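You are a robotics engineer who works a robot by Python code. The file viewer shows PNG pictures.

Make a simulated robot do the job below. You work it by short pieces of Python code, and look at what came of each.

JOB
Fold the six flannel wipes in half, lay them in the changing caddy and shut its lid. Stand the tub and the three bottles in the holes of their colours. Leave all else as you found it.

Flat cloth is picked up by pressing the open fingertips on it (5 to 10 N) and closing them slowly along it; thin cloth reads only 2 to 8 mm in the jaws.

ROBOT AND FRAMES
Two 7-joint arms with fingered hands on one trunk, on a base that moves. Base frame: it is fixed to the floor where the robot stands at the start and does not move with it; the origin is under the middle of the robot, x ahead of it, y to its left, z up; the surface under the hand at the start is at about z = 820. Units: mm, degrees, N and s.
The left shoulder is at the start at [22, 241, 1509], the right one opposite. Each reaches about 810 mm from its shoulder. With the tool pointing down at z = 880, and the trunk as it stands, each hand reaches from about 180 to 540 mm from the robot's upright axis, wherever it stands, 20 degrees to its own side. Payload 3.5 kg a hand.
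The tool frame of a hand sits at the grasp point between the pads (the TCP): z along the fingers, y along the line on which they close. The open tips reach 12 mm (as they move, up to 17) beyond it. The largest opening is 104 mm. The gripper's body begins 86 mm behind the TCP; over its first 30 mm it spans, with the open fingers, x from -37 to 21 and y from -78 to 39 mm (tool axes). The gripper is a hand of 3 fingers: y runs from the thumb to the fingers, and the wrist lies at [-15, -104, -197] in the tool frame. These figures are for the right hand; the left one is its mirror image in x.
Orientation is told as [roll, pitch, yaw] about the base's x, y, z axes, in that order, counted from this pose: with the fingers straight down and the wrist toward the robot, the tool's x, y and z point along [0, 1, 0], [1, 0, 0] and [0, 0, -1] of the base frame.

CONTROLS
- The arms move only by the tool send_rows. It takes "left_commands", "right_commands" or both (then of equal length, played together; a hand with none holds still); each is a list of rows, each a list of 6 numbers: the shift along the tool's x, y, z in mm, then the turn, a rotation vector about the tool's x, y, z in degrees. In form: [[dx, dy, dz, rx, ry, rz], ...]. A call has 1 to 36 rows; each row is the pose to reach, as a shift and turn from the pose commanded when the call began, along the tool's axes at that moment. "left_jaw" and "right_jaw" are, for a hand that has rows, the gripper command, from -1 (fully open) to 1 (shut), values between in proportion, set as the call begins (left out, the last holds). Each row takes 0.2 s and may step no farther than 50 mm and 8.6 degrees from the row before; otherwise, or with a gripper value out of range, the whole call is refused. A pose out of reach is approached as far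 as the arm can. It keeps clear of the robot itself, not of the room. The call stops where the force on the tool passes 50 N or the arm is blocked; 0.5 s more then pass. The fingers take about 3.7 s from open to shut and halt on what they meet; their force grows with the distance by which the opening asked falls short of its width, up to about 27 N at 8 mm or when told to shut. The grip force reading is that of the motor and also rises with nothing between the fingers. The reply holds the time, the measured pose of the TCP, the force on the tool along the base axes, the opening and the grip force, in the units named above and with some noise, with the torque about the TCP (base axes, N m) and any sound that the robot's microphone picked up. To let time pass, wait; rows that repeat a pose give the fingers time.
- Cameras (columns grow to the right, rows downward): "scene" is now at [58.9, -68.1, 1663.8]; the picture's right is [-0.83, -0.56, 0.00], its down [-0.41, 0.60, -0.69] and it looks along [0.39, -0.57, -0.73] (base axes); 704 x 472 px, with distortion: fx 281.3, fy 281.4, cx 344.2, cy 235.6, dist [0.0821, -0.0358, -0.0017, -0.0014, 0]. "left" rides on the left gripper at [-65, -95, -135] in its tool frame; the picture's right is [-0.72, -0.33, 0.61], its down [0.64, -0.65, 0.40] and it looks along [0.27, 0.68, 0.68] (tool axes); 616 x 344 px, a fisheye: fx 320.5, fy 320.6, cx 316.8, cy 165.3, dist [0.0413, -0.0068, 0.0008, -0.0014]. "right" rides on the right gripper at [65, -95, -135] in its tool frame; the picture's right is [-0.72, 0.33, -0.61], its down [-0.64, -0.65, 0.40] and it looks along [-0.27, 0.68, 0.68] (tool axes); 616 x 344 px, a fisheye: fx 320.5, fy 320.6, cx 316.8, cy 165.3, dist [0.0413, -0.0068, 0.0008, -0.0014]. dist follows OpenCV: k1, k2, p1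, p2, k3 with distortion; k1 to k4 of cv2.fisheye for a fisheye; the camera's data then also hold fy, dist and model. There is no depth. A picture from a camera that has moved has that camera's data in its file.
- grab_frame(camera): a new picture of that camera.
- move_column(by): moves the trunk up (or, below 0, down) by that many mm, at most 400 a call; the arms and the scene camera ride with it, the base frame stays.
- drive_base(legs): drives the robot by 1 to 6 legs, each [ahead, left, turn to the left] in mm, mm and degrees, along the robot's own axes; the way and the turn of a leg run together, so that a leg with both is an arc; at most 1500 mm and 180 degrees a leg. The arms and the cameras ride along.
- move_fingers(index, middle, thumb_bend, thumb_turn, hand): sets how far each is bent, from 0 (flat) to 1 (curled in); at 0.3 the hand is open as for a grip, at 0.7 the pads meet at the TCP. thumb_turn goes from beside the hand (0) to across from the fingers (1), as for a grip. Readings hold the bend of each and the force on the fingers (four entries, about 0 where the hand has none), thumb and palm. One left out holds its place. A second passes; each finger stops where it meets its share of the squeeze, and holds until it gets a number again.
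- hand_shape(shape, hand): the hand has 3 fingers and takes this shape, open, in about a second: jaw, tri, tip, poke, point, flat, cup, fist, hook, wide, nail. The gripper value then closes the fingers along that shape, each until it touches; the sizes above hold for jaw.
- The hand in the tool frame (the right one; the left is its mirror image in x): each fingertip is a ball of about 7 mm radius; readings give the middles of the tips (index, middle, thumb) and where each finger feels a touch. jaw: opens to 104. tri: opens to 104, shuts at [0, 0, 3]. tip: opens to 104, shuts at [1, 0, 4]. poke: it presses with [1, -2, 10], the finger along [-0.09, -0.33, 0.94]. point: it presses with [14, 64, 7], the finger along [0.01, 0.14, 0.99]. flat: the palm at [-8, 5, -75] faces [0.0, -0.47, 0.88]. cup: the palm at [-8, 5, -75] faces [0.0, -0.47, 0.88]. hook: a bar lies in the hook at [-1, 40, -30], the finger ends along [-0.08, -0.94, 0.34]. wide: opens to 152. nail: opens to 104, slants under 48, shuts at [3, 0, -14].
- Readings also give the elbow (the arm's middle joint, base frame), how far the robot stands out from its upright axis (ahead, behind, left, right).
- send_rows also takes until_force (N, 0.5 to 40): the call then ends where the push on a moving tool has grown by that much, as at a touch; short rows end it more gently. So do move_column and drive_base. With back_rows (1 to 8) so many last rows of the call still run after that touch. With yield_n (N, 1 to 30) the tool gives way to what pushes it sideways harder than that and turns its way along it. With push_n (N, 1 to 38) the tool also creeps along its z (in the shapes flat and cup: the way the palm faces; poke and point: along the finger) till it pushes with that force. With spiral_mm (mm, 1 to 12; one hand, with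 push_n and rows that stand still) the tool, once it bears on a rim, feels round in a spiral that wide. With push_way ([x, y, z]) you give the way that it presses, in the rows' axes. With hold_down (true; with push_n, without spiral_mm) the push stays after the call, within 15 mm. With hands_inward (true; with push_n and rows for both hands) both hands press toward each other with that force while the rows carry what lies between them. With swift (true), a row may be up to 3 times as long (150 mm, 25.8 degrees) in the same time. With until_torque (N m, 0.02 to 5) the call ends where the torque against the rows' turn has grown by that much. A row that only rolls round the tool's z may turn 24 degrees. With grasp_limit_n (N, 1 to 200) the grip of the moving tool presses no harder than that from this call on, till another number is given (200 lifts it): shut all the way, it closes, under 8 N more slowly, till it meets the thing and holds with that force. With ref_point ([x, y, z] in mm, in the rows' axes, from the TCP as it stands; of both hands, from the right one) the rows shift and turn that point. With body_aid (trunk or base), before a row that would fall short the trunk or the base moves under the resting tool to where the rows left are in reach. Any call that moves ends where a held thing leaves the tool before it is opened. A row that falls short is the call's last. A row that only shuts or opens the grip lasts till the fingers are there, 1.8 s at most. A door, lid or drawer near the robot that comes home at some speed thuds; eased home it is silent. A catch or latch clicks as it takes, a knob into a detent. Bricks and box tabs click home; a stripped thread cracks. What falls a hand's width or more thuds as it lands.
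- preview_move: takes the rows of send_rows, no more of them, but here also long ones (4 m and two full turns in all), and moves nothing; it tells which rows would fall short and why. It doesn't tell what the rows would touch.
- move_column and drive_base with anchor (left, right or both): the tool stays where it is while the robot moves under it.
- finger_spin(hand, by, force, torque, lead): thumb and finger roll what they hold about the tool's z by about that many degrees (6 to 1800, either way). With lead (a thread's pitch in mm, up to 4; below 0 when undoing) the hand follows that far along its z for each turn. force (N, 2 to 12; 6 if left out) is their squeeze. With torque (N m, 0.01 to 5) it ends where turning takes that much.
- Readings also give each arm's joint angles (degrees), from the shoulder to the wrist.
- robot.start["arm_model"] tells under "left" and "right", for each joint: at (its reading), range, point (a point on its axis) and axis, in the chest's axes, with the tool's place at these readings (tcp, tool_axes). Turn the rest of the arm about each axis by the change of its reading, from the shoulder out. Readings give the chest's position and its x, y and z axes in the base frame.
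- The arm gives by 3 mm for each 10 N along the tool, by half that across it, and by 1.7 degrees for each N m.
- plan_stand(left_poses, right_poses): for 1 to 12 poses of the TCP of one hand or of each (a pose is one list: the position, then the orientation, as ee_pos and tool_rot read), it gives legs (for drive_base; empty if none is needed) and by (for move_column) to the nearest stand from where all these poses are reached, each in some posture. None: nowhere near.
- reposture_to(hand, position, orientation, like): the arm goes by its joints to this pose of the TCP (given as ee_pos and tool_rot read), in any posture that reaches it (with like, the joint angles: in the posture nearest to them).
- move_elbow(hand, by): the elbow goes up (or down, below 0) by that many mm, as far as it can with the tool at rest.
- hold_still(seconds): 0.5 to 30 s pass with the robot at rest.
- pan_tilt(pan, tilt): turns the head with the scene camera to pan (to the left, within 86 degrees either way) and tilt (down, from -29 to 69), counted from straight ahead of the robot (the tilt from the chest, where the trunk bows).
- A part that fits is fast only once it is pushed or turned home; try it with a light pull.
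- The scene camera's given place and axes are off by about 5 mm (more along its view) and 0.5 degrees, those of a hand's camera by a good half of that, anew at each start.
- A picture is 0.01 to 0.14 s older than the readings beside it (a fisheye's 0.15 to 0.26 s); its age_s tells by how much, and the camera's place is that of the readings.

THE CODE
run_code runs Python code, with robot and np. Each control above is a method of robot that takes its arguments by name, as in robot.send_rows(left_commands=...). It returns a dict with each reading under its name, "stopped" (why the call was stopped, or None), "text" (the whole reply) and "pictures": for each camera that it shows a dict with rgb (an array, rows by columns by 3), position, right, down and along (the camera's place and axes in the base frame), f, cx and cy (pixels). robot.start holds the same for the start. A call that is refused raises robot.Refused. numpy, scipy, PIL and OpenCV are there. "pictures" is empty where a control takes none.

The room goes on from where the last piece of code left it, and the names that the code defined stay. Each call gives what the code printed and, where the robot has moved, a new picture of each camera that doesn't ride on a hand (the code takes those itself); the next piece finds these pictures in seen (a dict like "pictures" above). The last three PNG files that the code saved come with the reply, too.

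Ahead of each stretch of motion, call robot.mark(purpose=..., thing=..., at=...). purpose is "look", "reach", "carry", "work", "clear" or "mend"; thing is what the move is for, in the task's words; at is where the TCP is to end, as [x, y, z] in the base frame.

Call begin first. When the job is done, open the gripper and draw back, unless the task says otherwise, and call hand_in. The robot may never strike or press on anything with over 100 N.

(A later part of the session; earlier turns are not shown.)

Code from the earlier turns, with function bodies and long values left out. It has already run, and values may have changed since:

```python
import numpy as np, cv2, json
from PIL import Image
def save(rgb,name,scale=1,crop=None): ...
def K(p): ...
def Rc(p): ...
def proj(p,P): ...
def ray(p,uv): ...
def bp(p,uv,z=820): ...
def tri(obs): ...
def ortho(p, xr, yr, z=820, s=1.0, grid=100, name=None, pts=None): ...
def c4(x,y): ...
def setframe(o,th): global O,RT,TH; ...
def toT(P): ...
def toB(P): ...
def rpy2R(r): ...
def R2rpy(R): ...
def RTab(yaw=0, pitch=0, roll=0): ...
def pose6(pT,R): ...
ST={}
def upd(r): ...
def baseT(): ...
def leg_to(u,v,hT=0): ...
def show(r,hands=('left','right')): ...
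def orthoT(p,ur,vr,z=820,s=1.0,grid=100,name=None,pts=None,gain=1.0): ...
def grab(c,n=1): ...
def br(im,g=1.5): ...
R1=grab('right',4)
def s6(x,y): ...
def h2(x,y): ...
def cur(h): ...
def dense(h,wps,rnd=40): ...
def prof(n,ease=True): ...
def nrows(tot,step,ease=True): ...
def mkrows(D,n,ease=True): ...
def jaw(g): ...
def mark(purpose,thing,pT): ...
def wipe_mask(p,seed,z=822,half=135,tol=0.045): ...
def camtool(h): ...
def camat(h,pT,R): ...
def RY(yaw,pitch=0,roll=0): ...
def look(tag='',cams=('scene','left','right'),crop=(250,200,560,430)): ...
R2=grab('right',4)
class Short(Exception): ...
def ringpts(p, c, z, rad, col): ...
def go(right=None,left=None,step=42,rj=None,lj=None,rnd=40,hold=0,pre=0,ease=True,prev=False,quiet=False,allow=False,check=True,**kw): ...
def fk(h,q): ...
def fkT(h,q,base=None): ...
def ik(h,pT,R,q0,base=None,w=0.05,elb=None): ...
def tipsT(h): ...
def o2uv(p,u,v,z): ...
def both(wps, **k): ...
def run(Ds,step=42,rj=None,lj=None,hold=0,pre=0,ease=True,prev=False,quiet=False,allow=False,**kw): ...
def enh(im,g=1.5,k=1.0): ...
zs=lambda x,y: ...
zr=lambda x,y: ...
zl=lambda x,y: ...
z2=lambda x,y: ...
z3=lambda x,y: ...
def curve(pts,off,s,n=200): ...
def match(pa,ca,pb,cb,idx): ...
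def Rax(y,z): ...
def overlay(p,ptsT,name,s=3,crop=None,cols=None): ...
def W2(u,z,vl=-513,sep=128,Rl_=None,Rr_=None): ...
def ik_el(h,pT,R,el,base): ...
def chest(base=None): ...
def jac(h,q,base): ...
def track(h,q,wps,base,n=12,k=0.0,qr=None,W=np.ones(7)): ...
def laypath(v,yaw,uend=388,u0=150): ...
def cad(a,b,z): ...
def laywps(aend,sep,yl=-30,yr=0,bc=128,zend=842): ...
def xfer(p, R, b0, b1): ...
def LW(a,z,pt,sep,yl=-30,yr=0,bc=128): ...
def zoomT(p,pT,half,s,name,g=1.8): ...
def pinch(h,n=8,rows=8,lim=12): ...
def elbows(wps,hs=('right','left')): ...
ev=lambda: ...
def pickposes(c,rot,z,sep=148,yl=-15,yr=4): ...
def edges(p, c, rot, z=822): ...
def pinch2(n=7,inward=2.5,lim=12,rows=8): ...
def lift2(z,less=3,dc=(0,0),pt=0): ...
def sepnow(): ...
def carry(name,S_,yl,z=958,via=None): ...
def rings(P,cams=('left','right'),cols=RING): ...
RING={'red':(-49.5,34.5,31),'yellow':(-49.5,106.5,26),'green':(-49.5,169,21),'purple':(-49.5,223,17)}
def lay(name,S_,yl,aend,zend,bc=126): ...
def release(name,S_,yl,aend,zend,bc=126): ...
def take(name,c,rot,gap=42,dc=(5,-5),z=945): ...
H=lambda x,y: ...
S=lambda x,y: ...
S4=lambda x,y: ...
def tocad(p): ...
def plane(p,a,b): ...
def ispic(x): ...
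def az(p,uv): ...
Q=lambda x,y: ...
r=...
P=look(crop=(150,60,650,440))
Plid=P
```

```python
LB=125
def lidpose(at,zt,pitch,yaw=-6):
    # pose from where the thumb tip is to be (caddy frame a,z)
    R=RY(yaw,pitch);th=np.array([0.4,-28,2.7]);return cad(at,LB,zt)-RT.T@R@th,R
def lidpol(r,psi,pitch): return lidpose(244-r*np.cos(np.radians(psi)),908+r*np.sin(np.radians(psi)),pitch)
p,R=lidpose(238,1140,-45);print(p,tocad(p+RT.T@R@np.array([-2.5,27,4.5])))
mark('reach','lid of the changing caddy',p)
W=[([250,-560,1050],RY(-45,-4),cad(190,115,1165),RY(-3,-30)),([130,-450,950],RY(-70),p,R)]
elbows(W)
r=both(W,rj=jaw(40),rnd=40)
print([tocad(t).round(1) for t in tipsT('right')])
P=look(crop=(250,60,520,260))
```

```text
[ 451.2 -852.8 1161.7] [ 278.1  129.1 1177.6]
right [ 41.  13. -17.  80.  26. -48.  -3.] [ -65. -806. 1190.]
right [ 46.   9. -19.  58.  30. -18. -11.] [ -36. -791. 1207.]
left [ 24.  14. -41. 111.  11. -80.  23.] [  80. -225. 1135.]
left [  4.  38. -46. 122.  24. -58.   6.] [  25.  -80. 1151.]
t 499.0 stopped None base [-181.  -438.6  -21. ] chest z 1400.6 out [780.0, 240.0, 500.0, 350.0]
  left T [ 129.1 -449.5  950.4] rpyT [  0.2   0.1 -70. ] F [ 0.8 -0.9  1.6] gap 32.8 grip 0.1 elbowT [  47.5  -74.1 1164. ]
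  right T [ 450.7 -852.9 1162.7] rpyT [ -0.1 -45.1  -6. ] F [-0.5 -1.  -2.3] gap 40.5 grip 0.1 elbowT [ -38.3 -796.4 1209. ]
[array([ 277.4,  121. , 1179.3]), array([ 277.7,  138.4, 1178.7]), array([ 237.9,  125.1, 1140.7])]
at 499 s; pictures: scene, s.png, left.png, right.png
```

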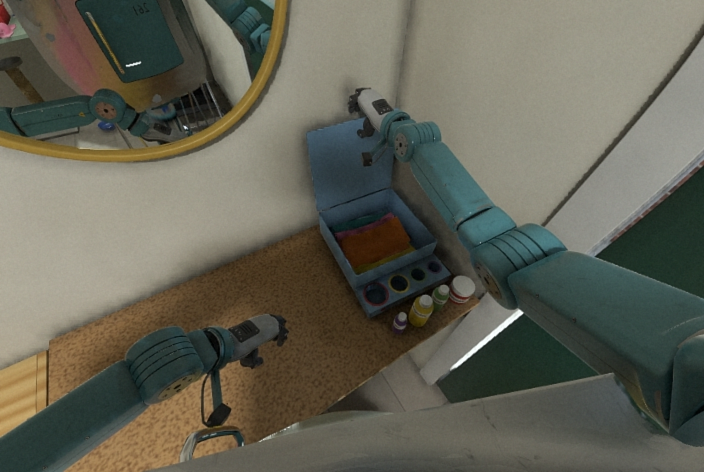

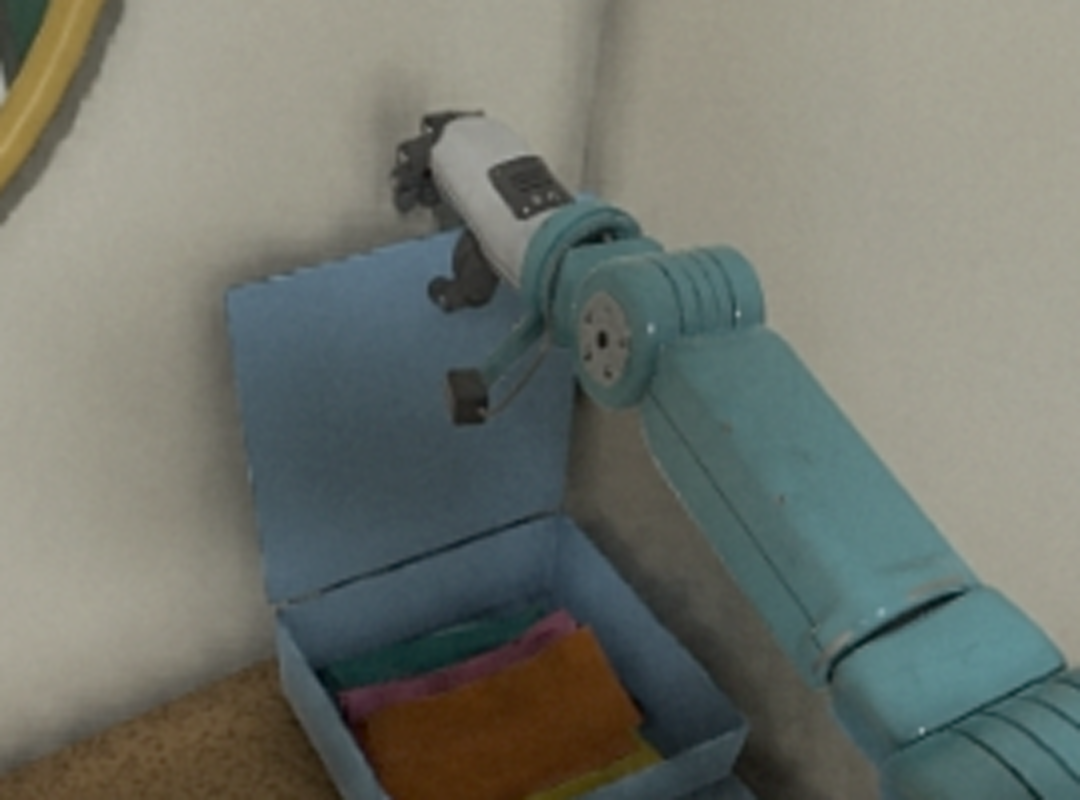

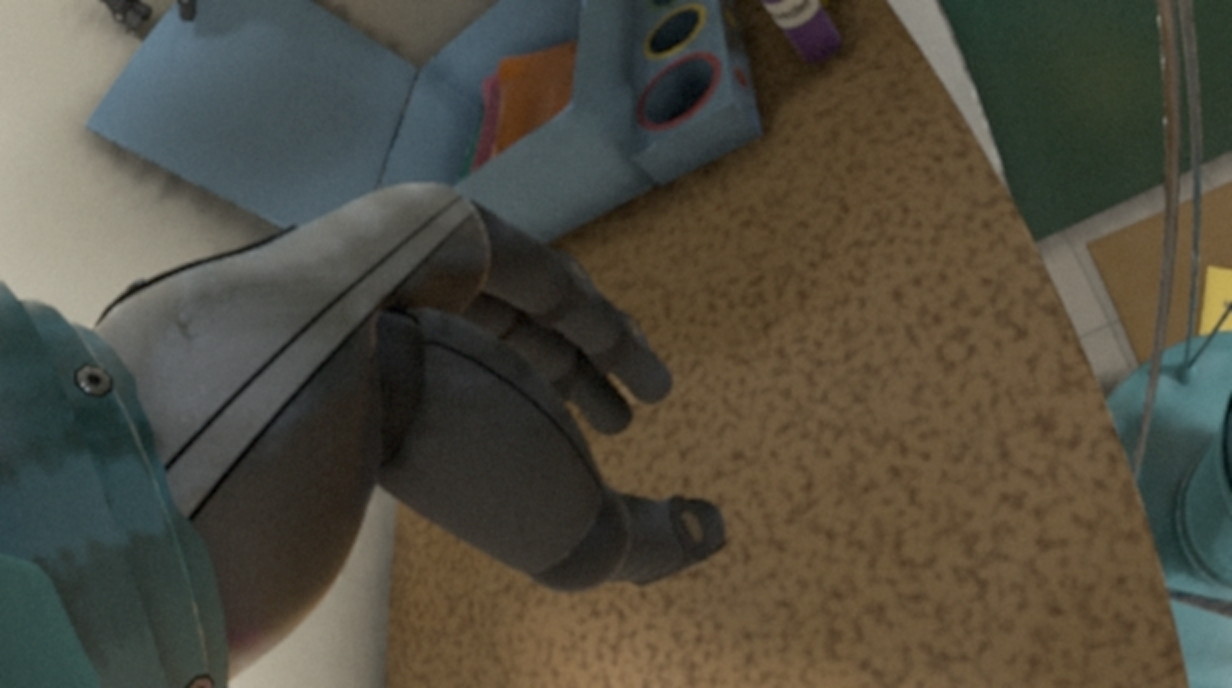

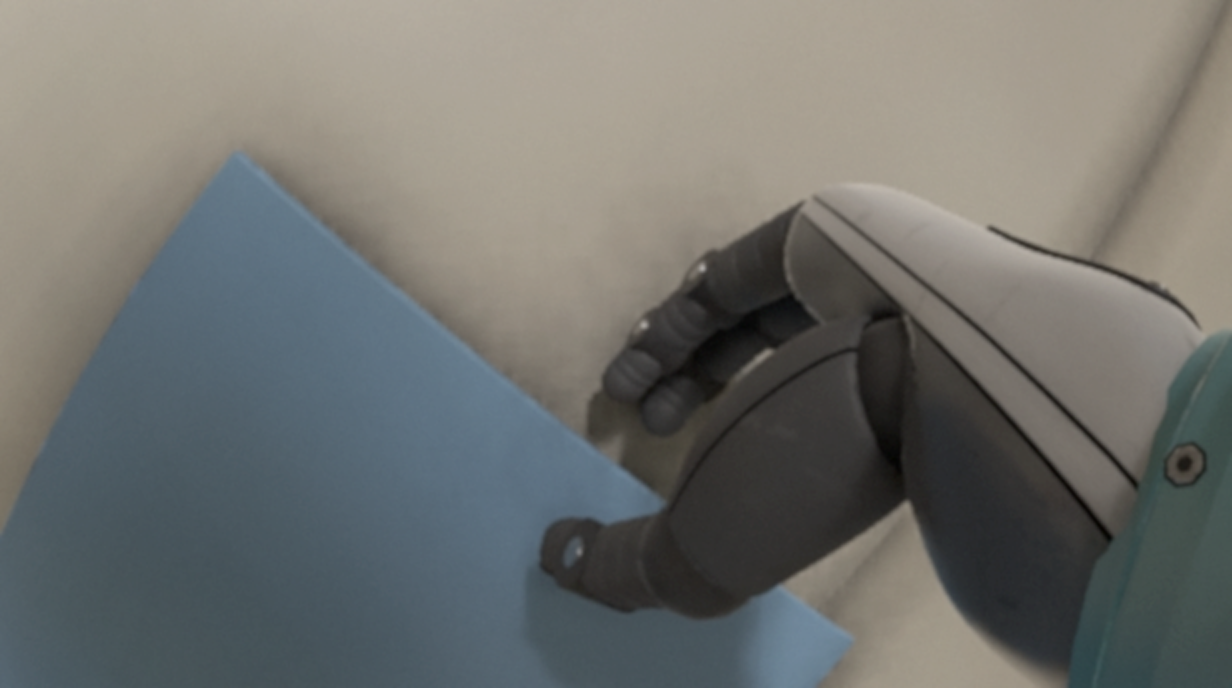

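```python
X,e=tri([(P['right'],H(238,150)),(Plid['right'],H(641,28)),(P['left'],H(85,125))]);print(tocad(toT(X)).round(1),e)
X,e=tri([(P['right'],H(238,150)),(Plid['right'],H(641,28))]);print(tocad(toT(X)).round(1),e)
for uv in(H(238,150),H(590,443),H(854,638)):
    d=ray(P['right'],uv)[0];o=P['right']['position'];a0=tocad(toT(o));a1=tocad(toT(o+100*d))
    print([(a0+(a1-a0)*(a-a0[0])/(a1[0]-a0[0])).round(1) for a in(260,265,270)])
```

```text
[ 260.6   -4.  1158.4] [0.6, 1.8, 1.9]
[ 268.7   -6.5 1157.2] [0.1, 0.1]
[array([ 260. ,   -3.3, 1158.9]), array([ 265. ,   -5.1, 1158. ]), array([ 270. ,   -6.9, 1157. ])]
[array([ 260. ,  119.2, 1160.2]), array([ 265. ,  121.1, 1159.2]), array([ 270. ,  123. , 1158.3])]
[array([ 260. ,  252.1, 1160.5]), array([ 265. ,  258.1, 1159.6]), array([ 270. ,  264. , 1158.7])]
at 499 s; pictures: none, as the robot has not moved
```

```python
W=[lidpose(235,1117,-45),lidpol(202,85,-45),lidpol(205,77,-45)]
mark('work','lid of the changing caddy',W[-1][0])
r=go(right=W,step=12,rnd=10,until_force=10)
print([tocad(t).round(1) for t in tipsT('right')]);print([l for l in r['text'].split('\n') if 'touch' in l.lower()])
P=look(crop=(250,60,520,300))
```

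```text
t 502.0 stopped None base [-181.  -438.6  -21. ] chest z 1400.7 out [740.0, 240.0, 500.0, 360.0]
  right T [ 411.5 -849.4 1131.7] rpyT [  0.1 -45.4  -6.2] F [-0.  -0.6  1.9] gap 40.3 grip 0.0 elbowT [ -77.8 -794.1 1174. ]
[array([ 239. ,  120.1, 1149.3]), array([ 238.2,  137.9, 1147.8]), array([ 198.6,  124.5, 1109.6])]
['right_touch: [[5.0, 28.7, 10.4], -, -]']
at 502 s; pictures: scene, s.png, left.png, right.png
```

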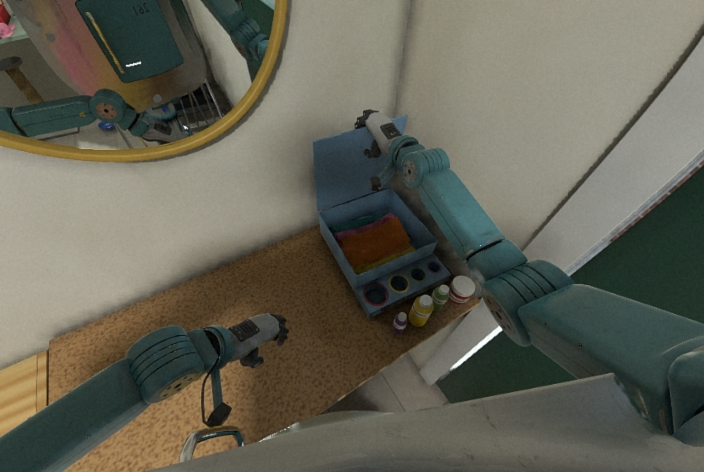

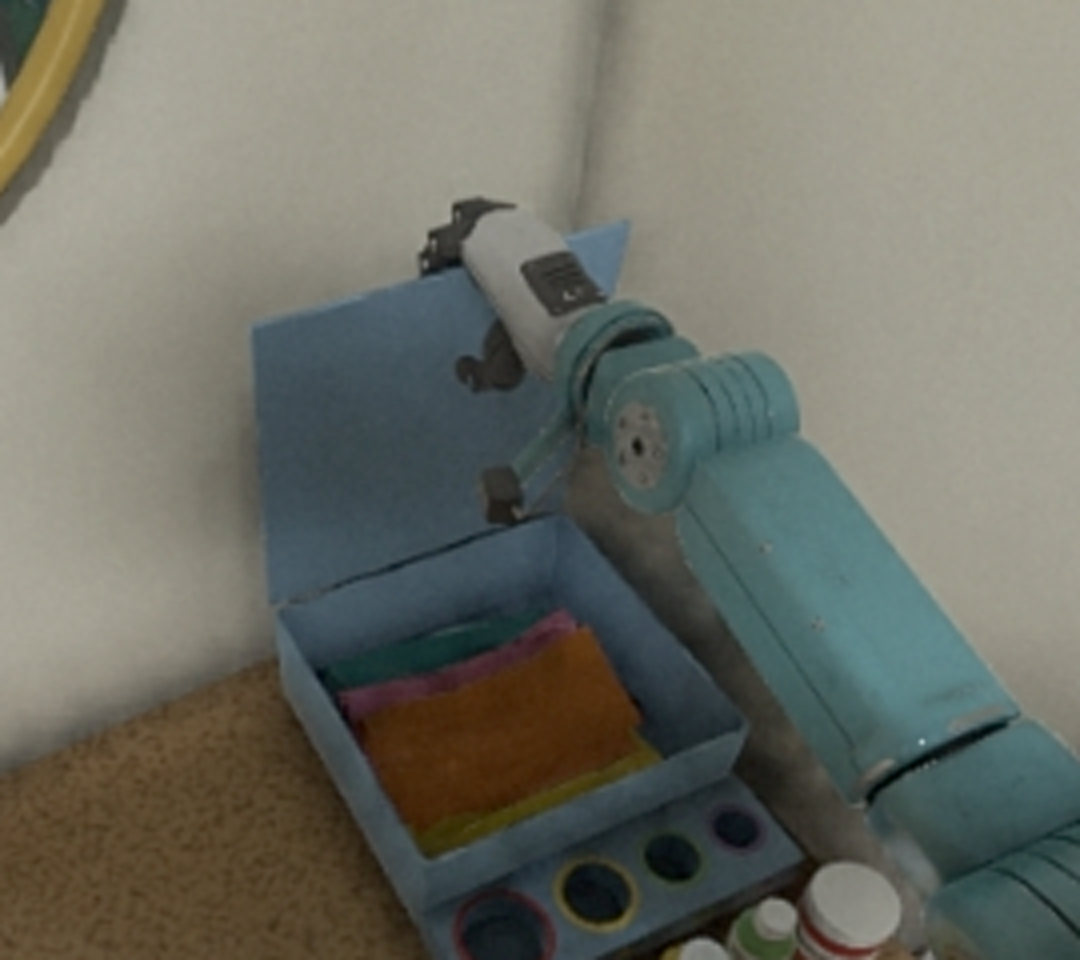

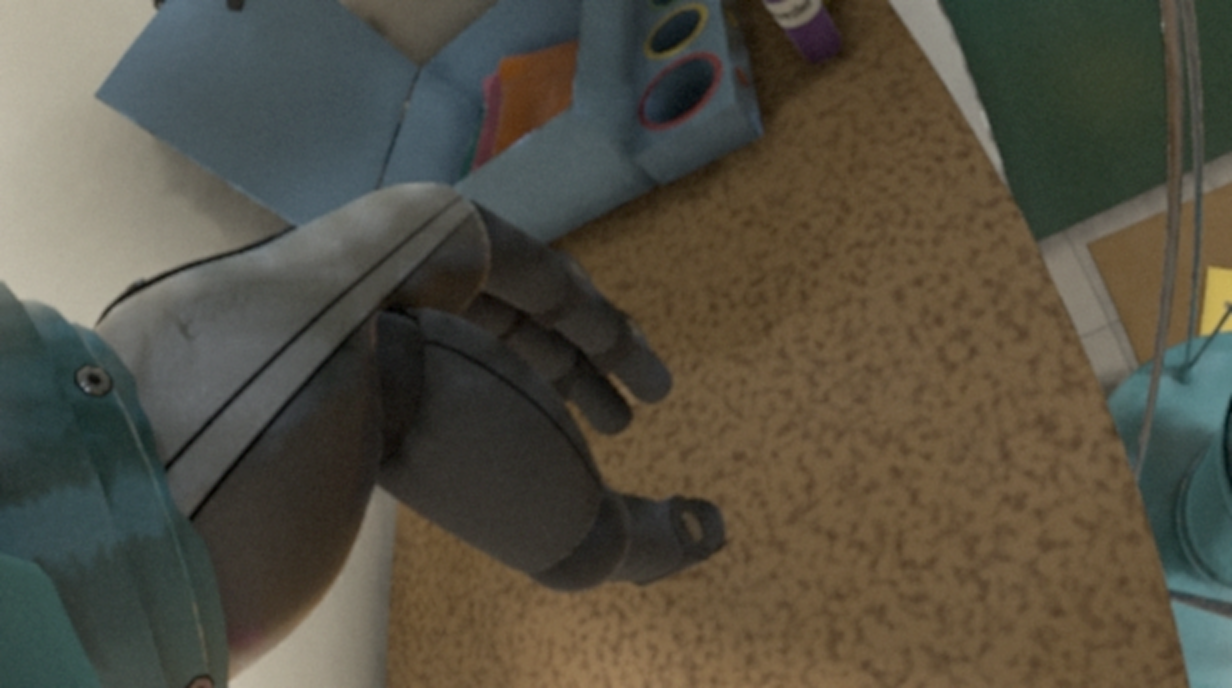

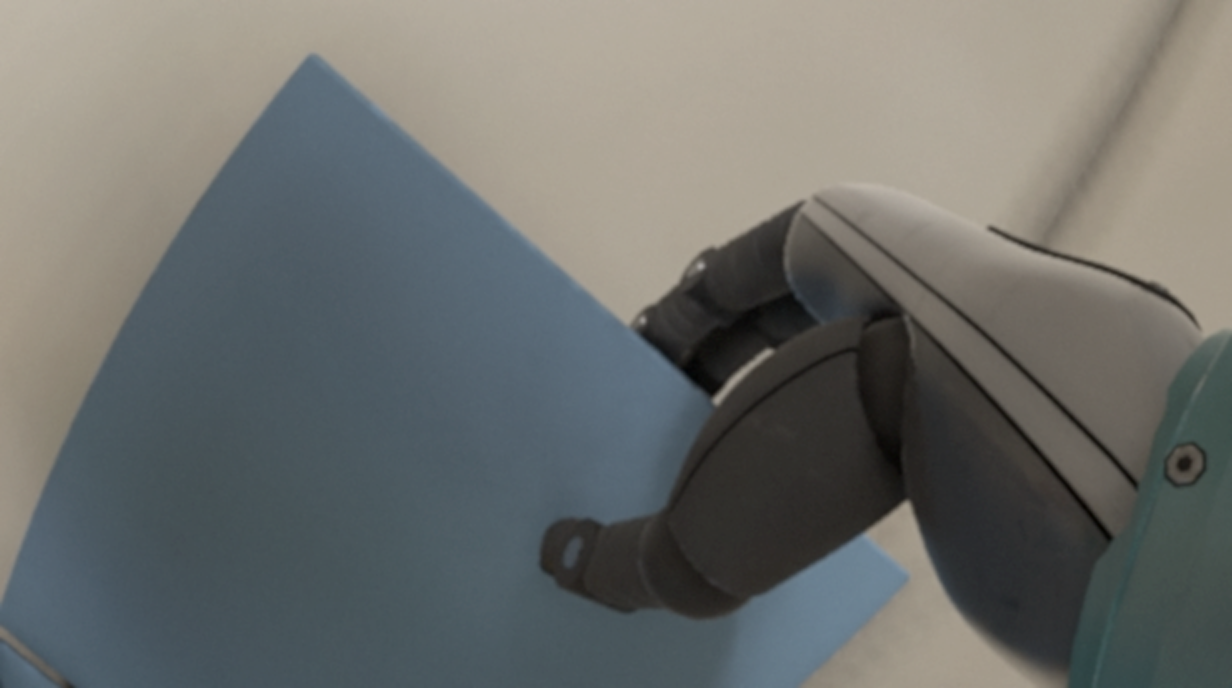

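```python
ps=np.arange(70,6,-7.)
W=[lidpol(np.interp(x,[7,15,30,45,60,77],[243,235,227,220,211,205]),x,np.interp(x,[7,15,30,45,60],[-33,-35,-39,-43,-45])) for x in ps]
mark('work','lid of the changing caddy',W[-1][0])
r=go(right=W,step=22,rnd=12)
print([tocad(t).round(1) for t in tipsT('right')]);print([l for l in r['text'].split('\n') if 'touch' in l.lower()])
P=look(crop=(290,160,520,360))
```

```text
t 505.4 stopped None base [-181.  -438.6  -21. ] chest z 1400.6 out [560.0, 240.0, 500.0, 420.0]
  right T [ 218.9 -836.6  953.9] rpyT [ -0.3 -32.7  -5.5] F [-0.1 -0.8 -1.3] gap 39.9 grip 0.0 elbowT [-246.9 -789.8 1120. ]
  > heard: thud
[array([ 47.7, 121.7, 965.4]), array([ 48.3, 139.4, 964.7]), array([  1.1, 126.3, 936.2])]
[]
at 505 s; pictures: scene, s.png, left.png, right.png
```

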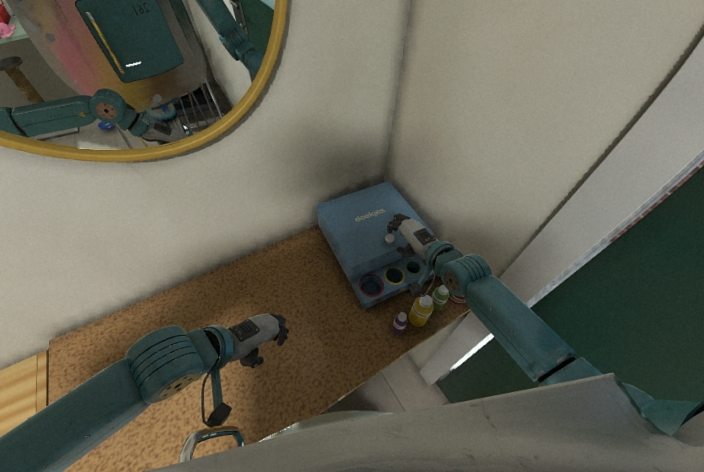

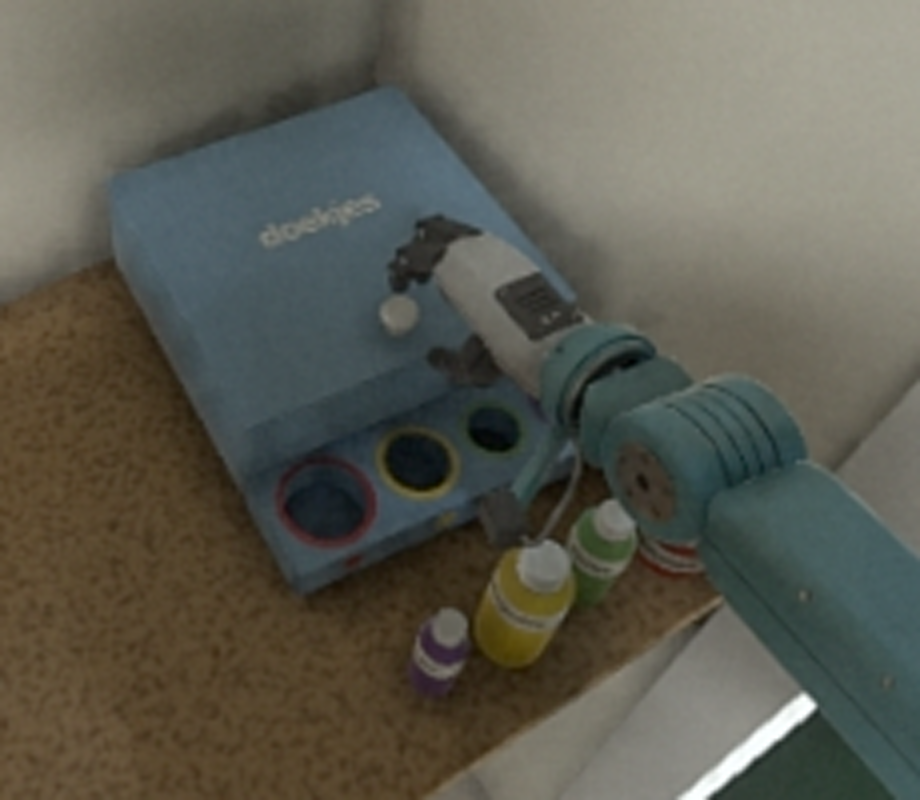

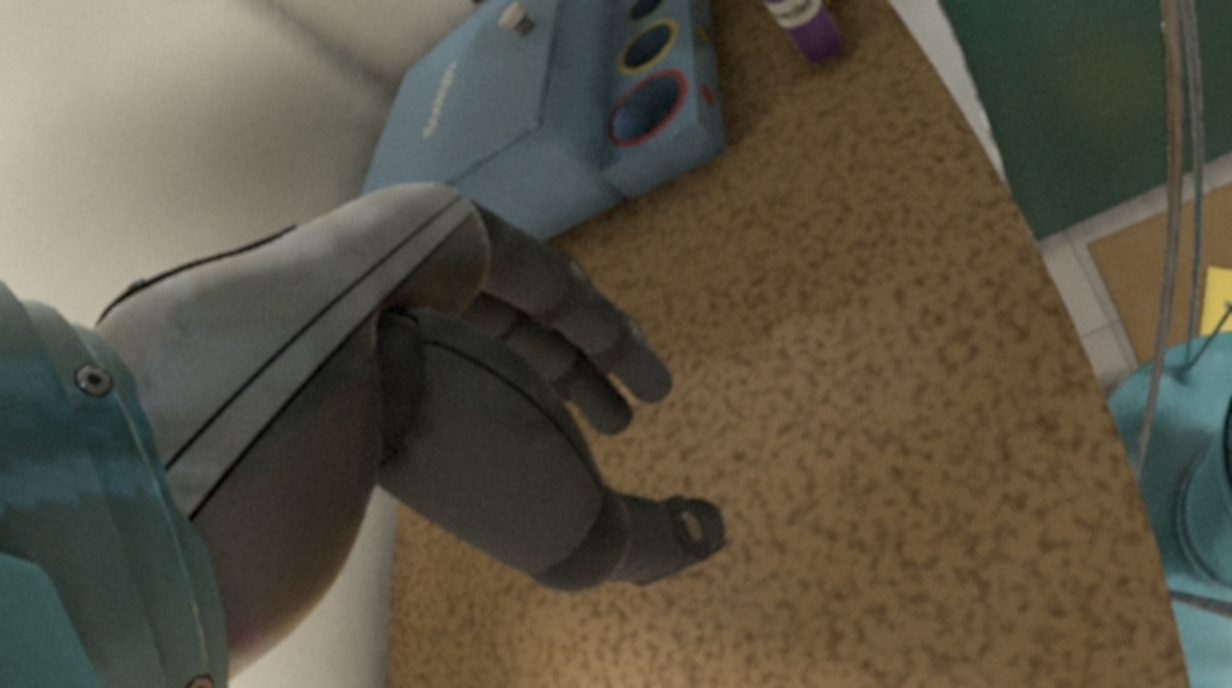

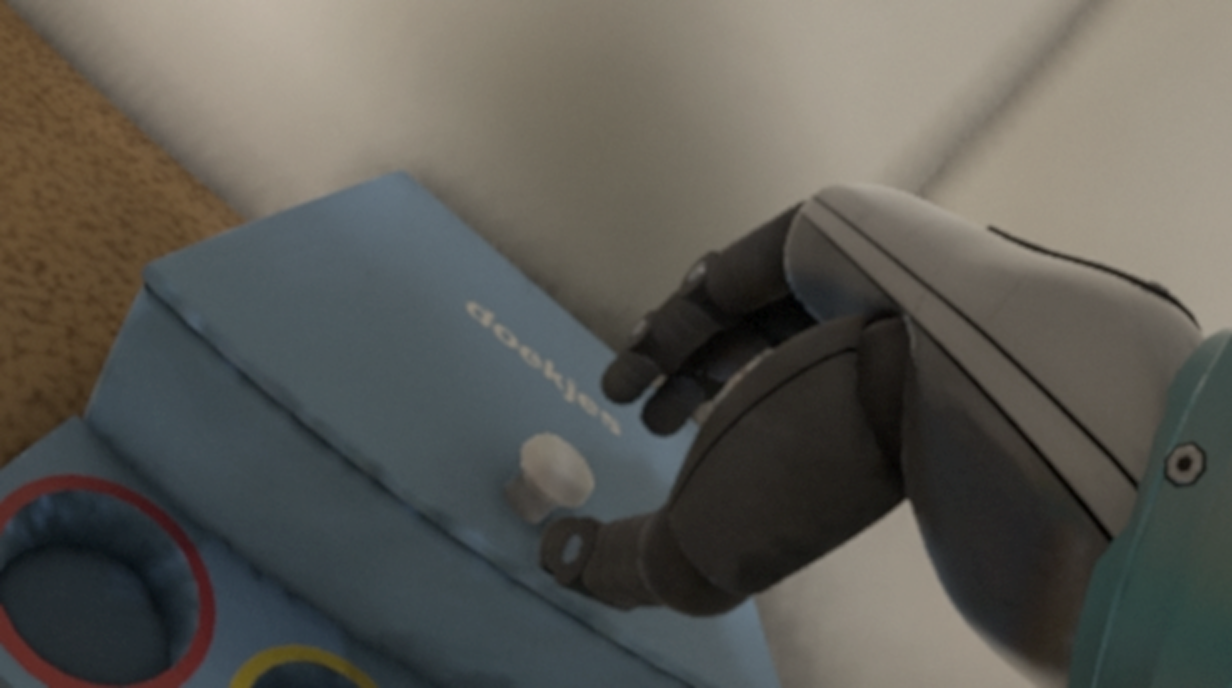

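```python
Pshut=P
print('start',[ (col,ringpts(R1,np.array(c),854,RING[col][2],col)) for col,c in(('red',(150,-735)),('yellow',(150,-805)),('green',(150,-868)),('purple',(150,-922)))])
orthoT(R1,(0,500),(-1000,-660),854,2,grid=50,name='a.png',gain=1.3)
orthoT(P['scene'],(0,500),(-1000,-660),854,2,grid=50,name='b.png',gain=1.3)
orthoT(P['right'],(0,500),(-1000,-660),854,2,grid=50,name='c.png',gain=1.3)
for nm,p,uvs,z in(('start',R1,[Q(415,210),Q(680,25)],906),('now',P['right'],[H(143,266),H(402,170)],909.5),('now scene',P['scene'],[((x+.5)/4-.5+290,(y+.5)/4-.5+160) for x,y in((243,430),(108,177),(392,85))],909.5)):
    print(nm,toT(bp(p,uvs,z)).round(1))
```

```text
start [('red', (array([ 145.5, -746.7]), np.float64(31.4), 60)), ('yellow', (array([ 146.2, -819.6]), np.float64(25.6), 60)), ('green', (array([ 146.6, -882.1]), np.float64(21.0), 60)), ('purple', (array([ 148.9, -936.7]), np.float64(16.1), 43))]
start [[ 192.6 -706.6  906. ]
 [ 439.5 -704.6  906. ]]
now [[ 223.2 -703.8  909.5]
 [ 472.5 -728.7  909.5]]
now scene [[ 234.3 -702.9  909.5]
 [ 486.5 -734.   909.5]
 [ 458.6 -989.1  909.5]]
at 505 s; pictures: a.png, b.png, c.png
```

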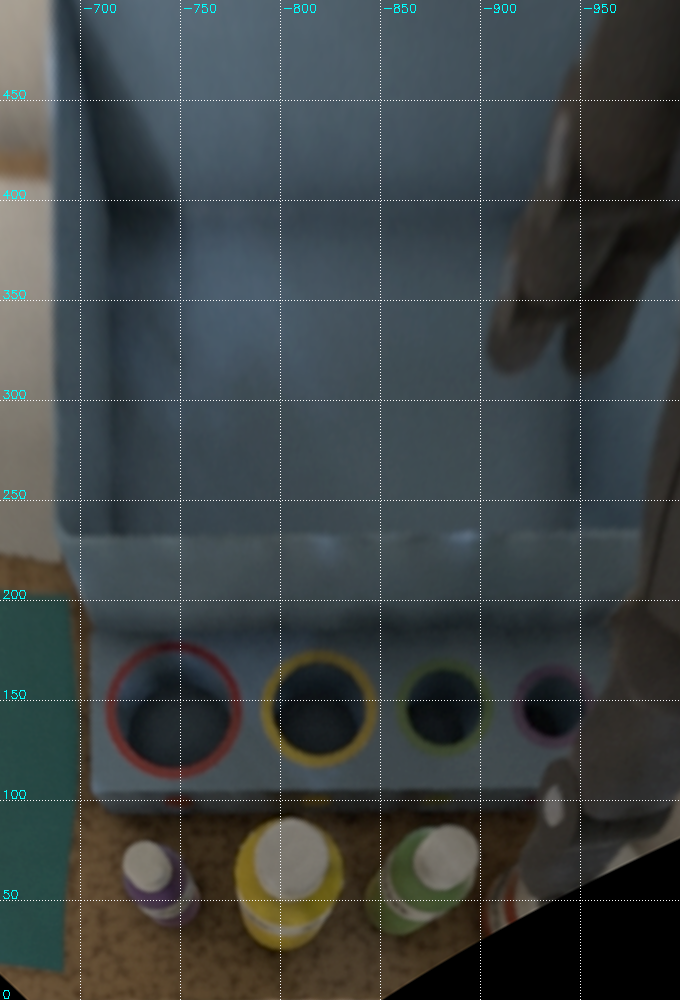

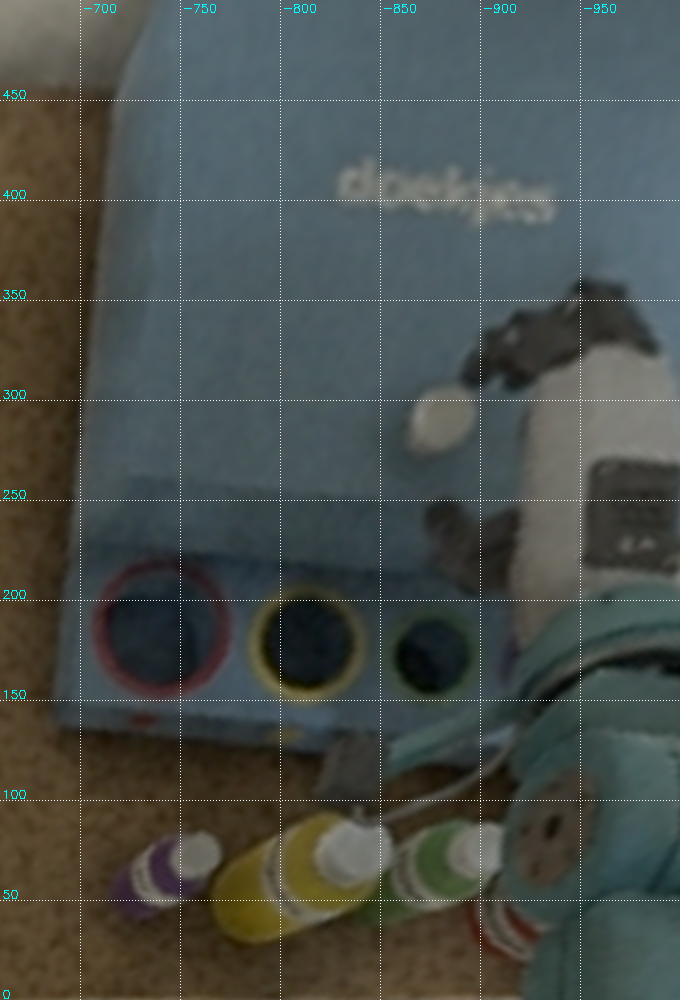

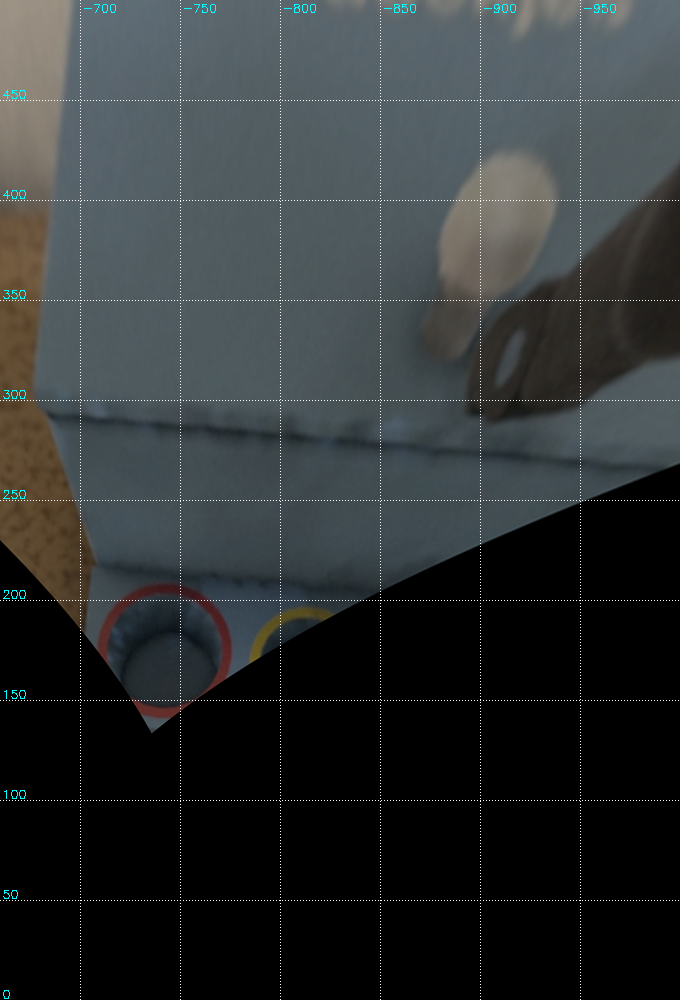

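```python
S5=lambda x,y:((x+.5)/4-.5+290,(y+.5)/4-.5+160)
for nm,a,b in(('lid front-left top',H(143,266),H(540,119)),('wall foot left',H(82,417),H(620,199))):
    X,e=tri([(P['right'],a),(P['left'],b)]);print(nm,toT(X).round(1),e)
CA={'o':np.array([223.,-704.]),'th':-5.8}
o=rings(P,cams=('left','right','scene'),cols=['red','yellow'])
zoomT(P['right'],cad(0,20,900),60,8,'a.png');zoomT(P['left'],cad(-20,20,880),70,7,'b.png')
def cyl(p,items,name,s=4,crop=None,g=1.3):
    im=cv2.resize(br(p['rgb'],g),None,fx=s,fy=s,interpolation=cv2.INTER_CUBIC).copy();t=np.linspace(0,2*np.pi,49)
    for c,r,z,col in items:
        uv=(proj(p,toB(np.c_[c[0]+r*np.cos(t),c[1]+r*np.sin(t),np.full(len(t),z)]))+0.5)*s-0.5
        for q in uv: cv2.circle(im,(int(round(q[0])),int(round(q[1]))),1,col,-1)
    if crop: im=im[crop[1]*s:crop[3]*s,crop[0]*s:crop[2]*s]
    Image.fromarray(im).save(name)
save(br(R2['rgb'],1.3),'c.png',2.5)
print(ST['right_joint angles'])
```

```text
lid front-left top [ 219.  -705.5  913.6] [0.9, 0.9]
wall foot left [ 229.4 -702.2  832.6] [5.8, 5.8]
red [ 170.3 -733.3] [(array([ 180.4, -745.1]), np.float64(31.3), 43), (array([ 175.1, -742.2]), np.float64(31.0), 49), (array([ 171.5, -734.8]), np.float64(31.7), 24)]
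yellow [ 163. -805.] [(array([ 172.2, -819. ]), np.float64(25.2), 39), (array([ 167.4, -813.3]), np.float64(26.5), 19), (array([ 167. , -803.1]), np.float64(34.5), 16)]
a.png 29 109
b.png 228 0
[2.8, 23.0, -16.4, 88.7, 25.2, -14.1, -3.0]
at 505 s; pictures: a.png, b.png, c.png
```

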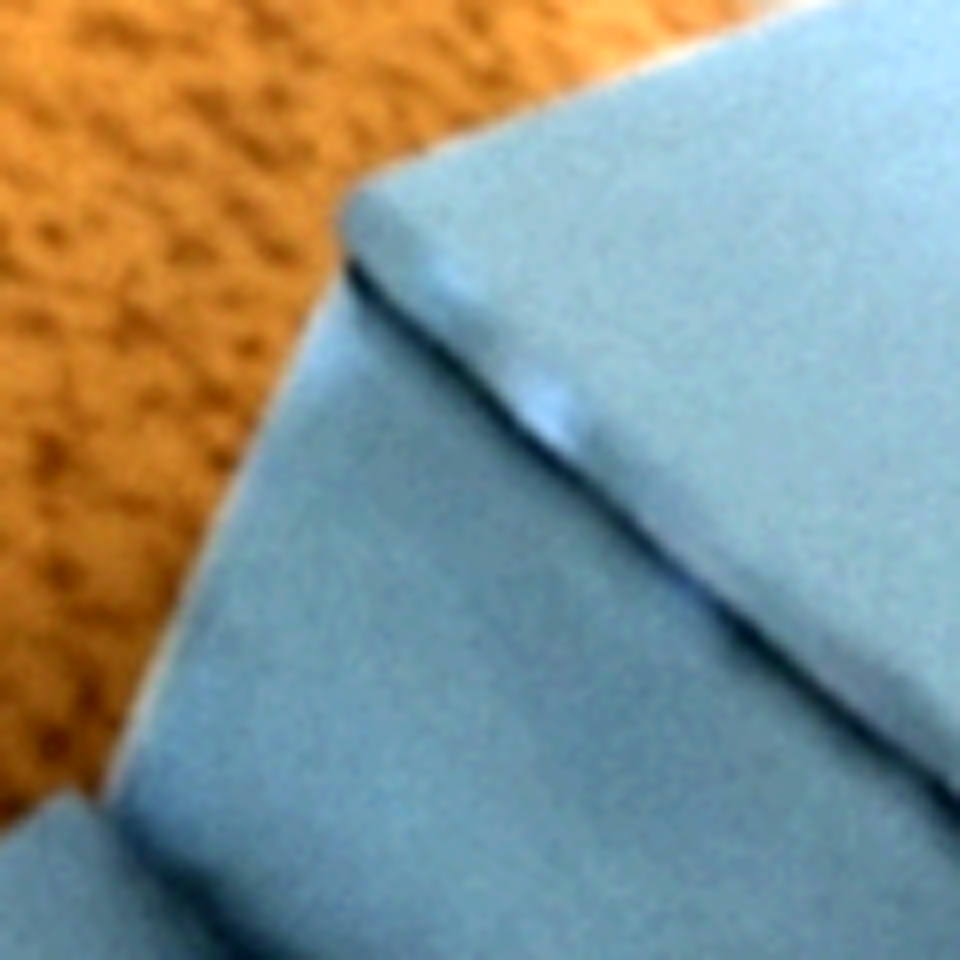

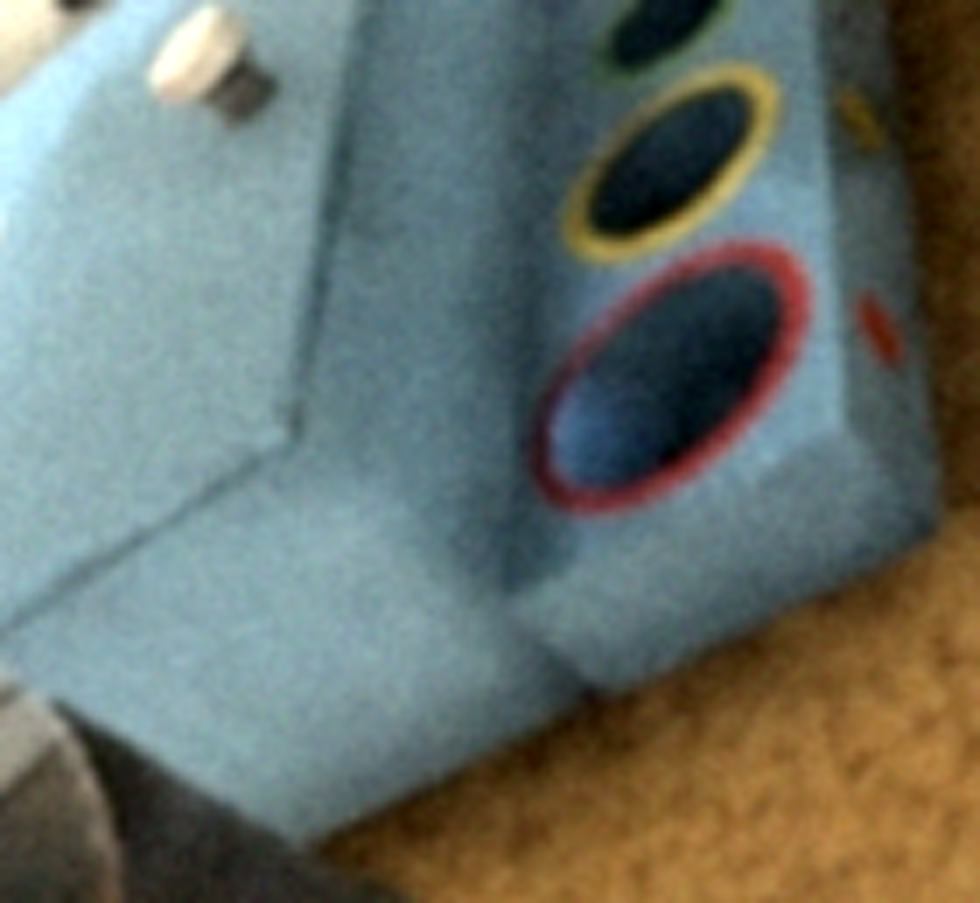

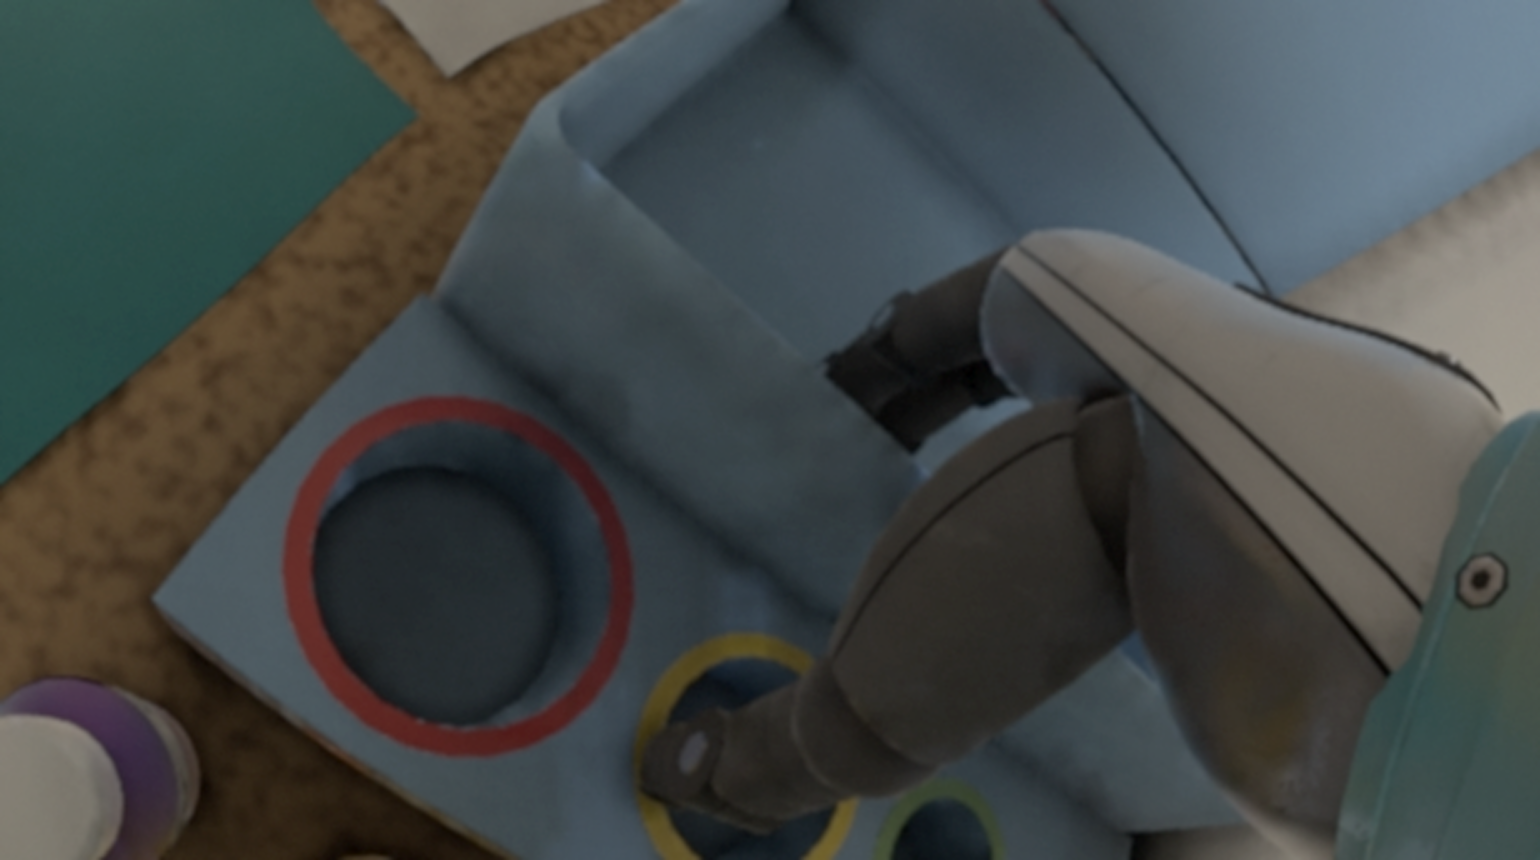

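```python
HOLE={'red':np.array([177,-743.5]),'yellow':np.array([169.5,-815.3]),'green':np.array([163,-877.4]),'purple':np.array([157.5,-931.2])}
W=[([130,-890,968],RY(-18,-14)),([54,-931,930],RY(-26))]
for q,el in track('right',ST['right_joint angles'],W,None): print(q.round(),el.round())
mark('reach','tub',[54,-931,872])
r=go(right=W,rj=jaw(76),step=30,rnd=45)
print(ST['right_fingertips'])
P=look(crop=(330,220,530,370))
```

```text
[ -5.  23.  -1. 107.  18. -47.   6.] [-286. -783. 1121.]
[ -9.  27.   4. 104.  22. -58.   9.] [-308. -799. 1133.]
t 507.9 stopped None base [-181.  -438.6  -21. ] chest z 1400.9 out [470.0, 240.0, 500.0, 440.0]
  right T [  54.  -930.5  930.8] rpyT [  0.3   0.3 -26.3] F [0.5 0.2 0.2] gap 75.5 grip 0.1 elbowT [-306.5 -797.1 1132. ]
[[6.2, 44.6, 3.8], [-11.1, 44.7, 4.4], [0.5, -46.3, 3.0]]
at 508 s; pictures: scene, s.png, left.png, right.png
```

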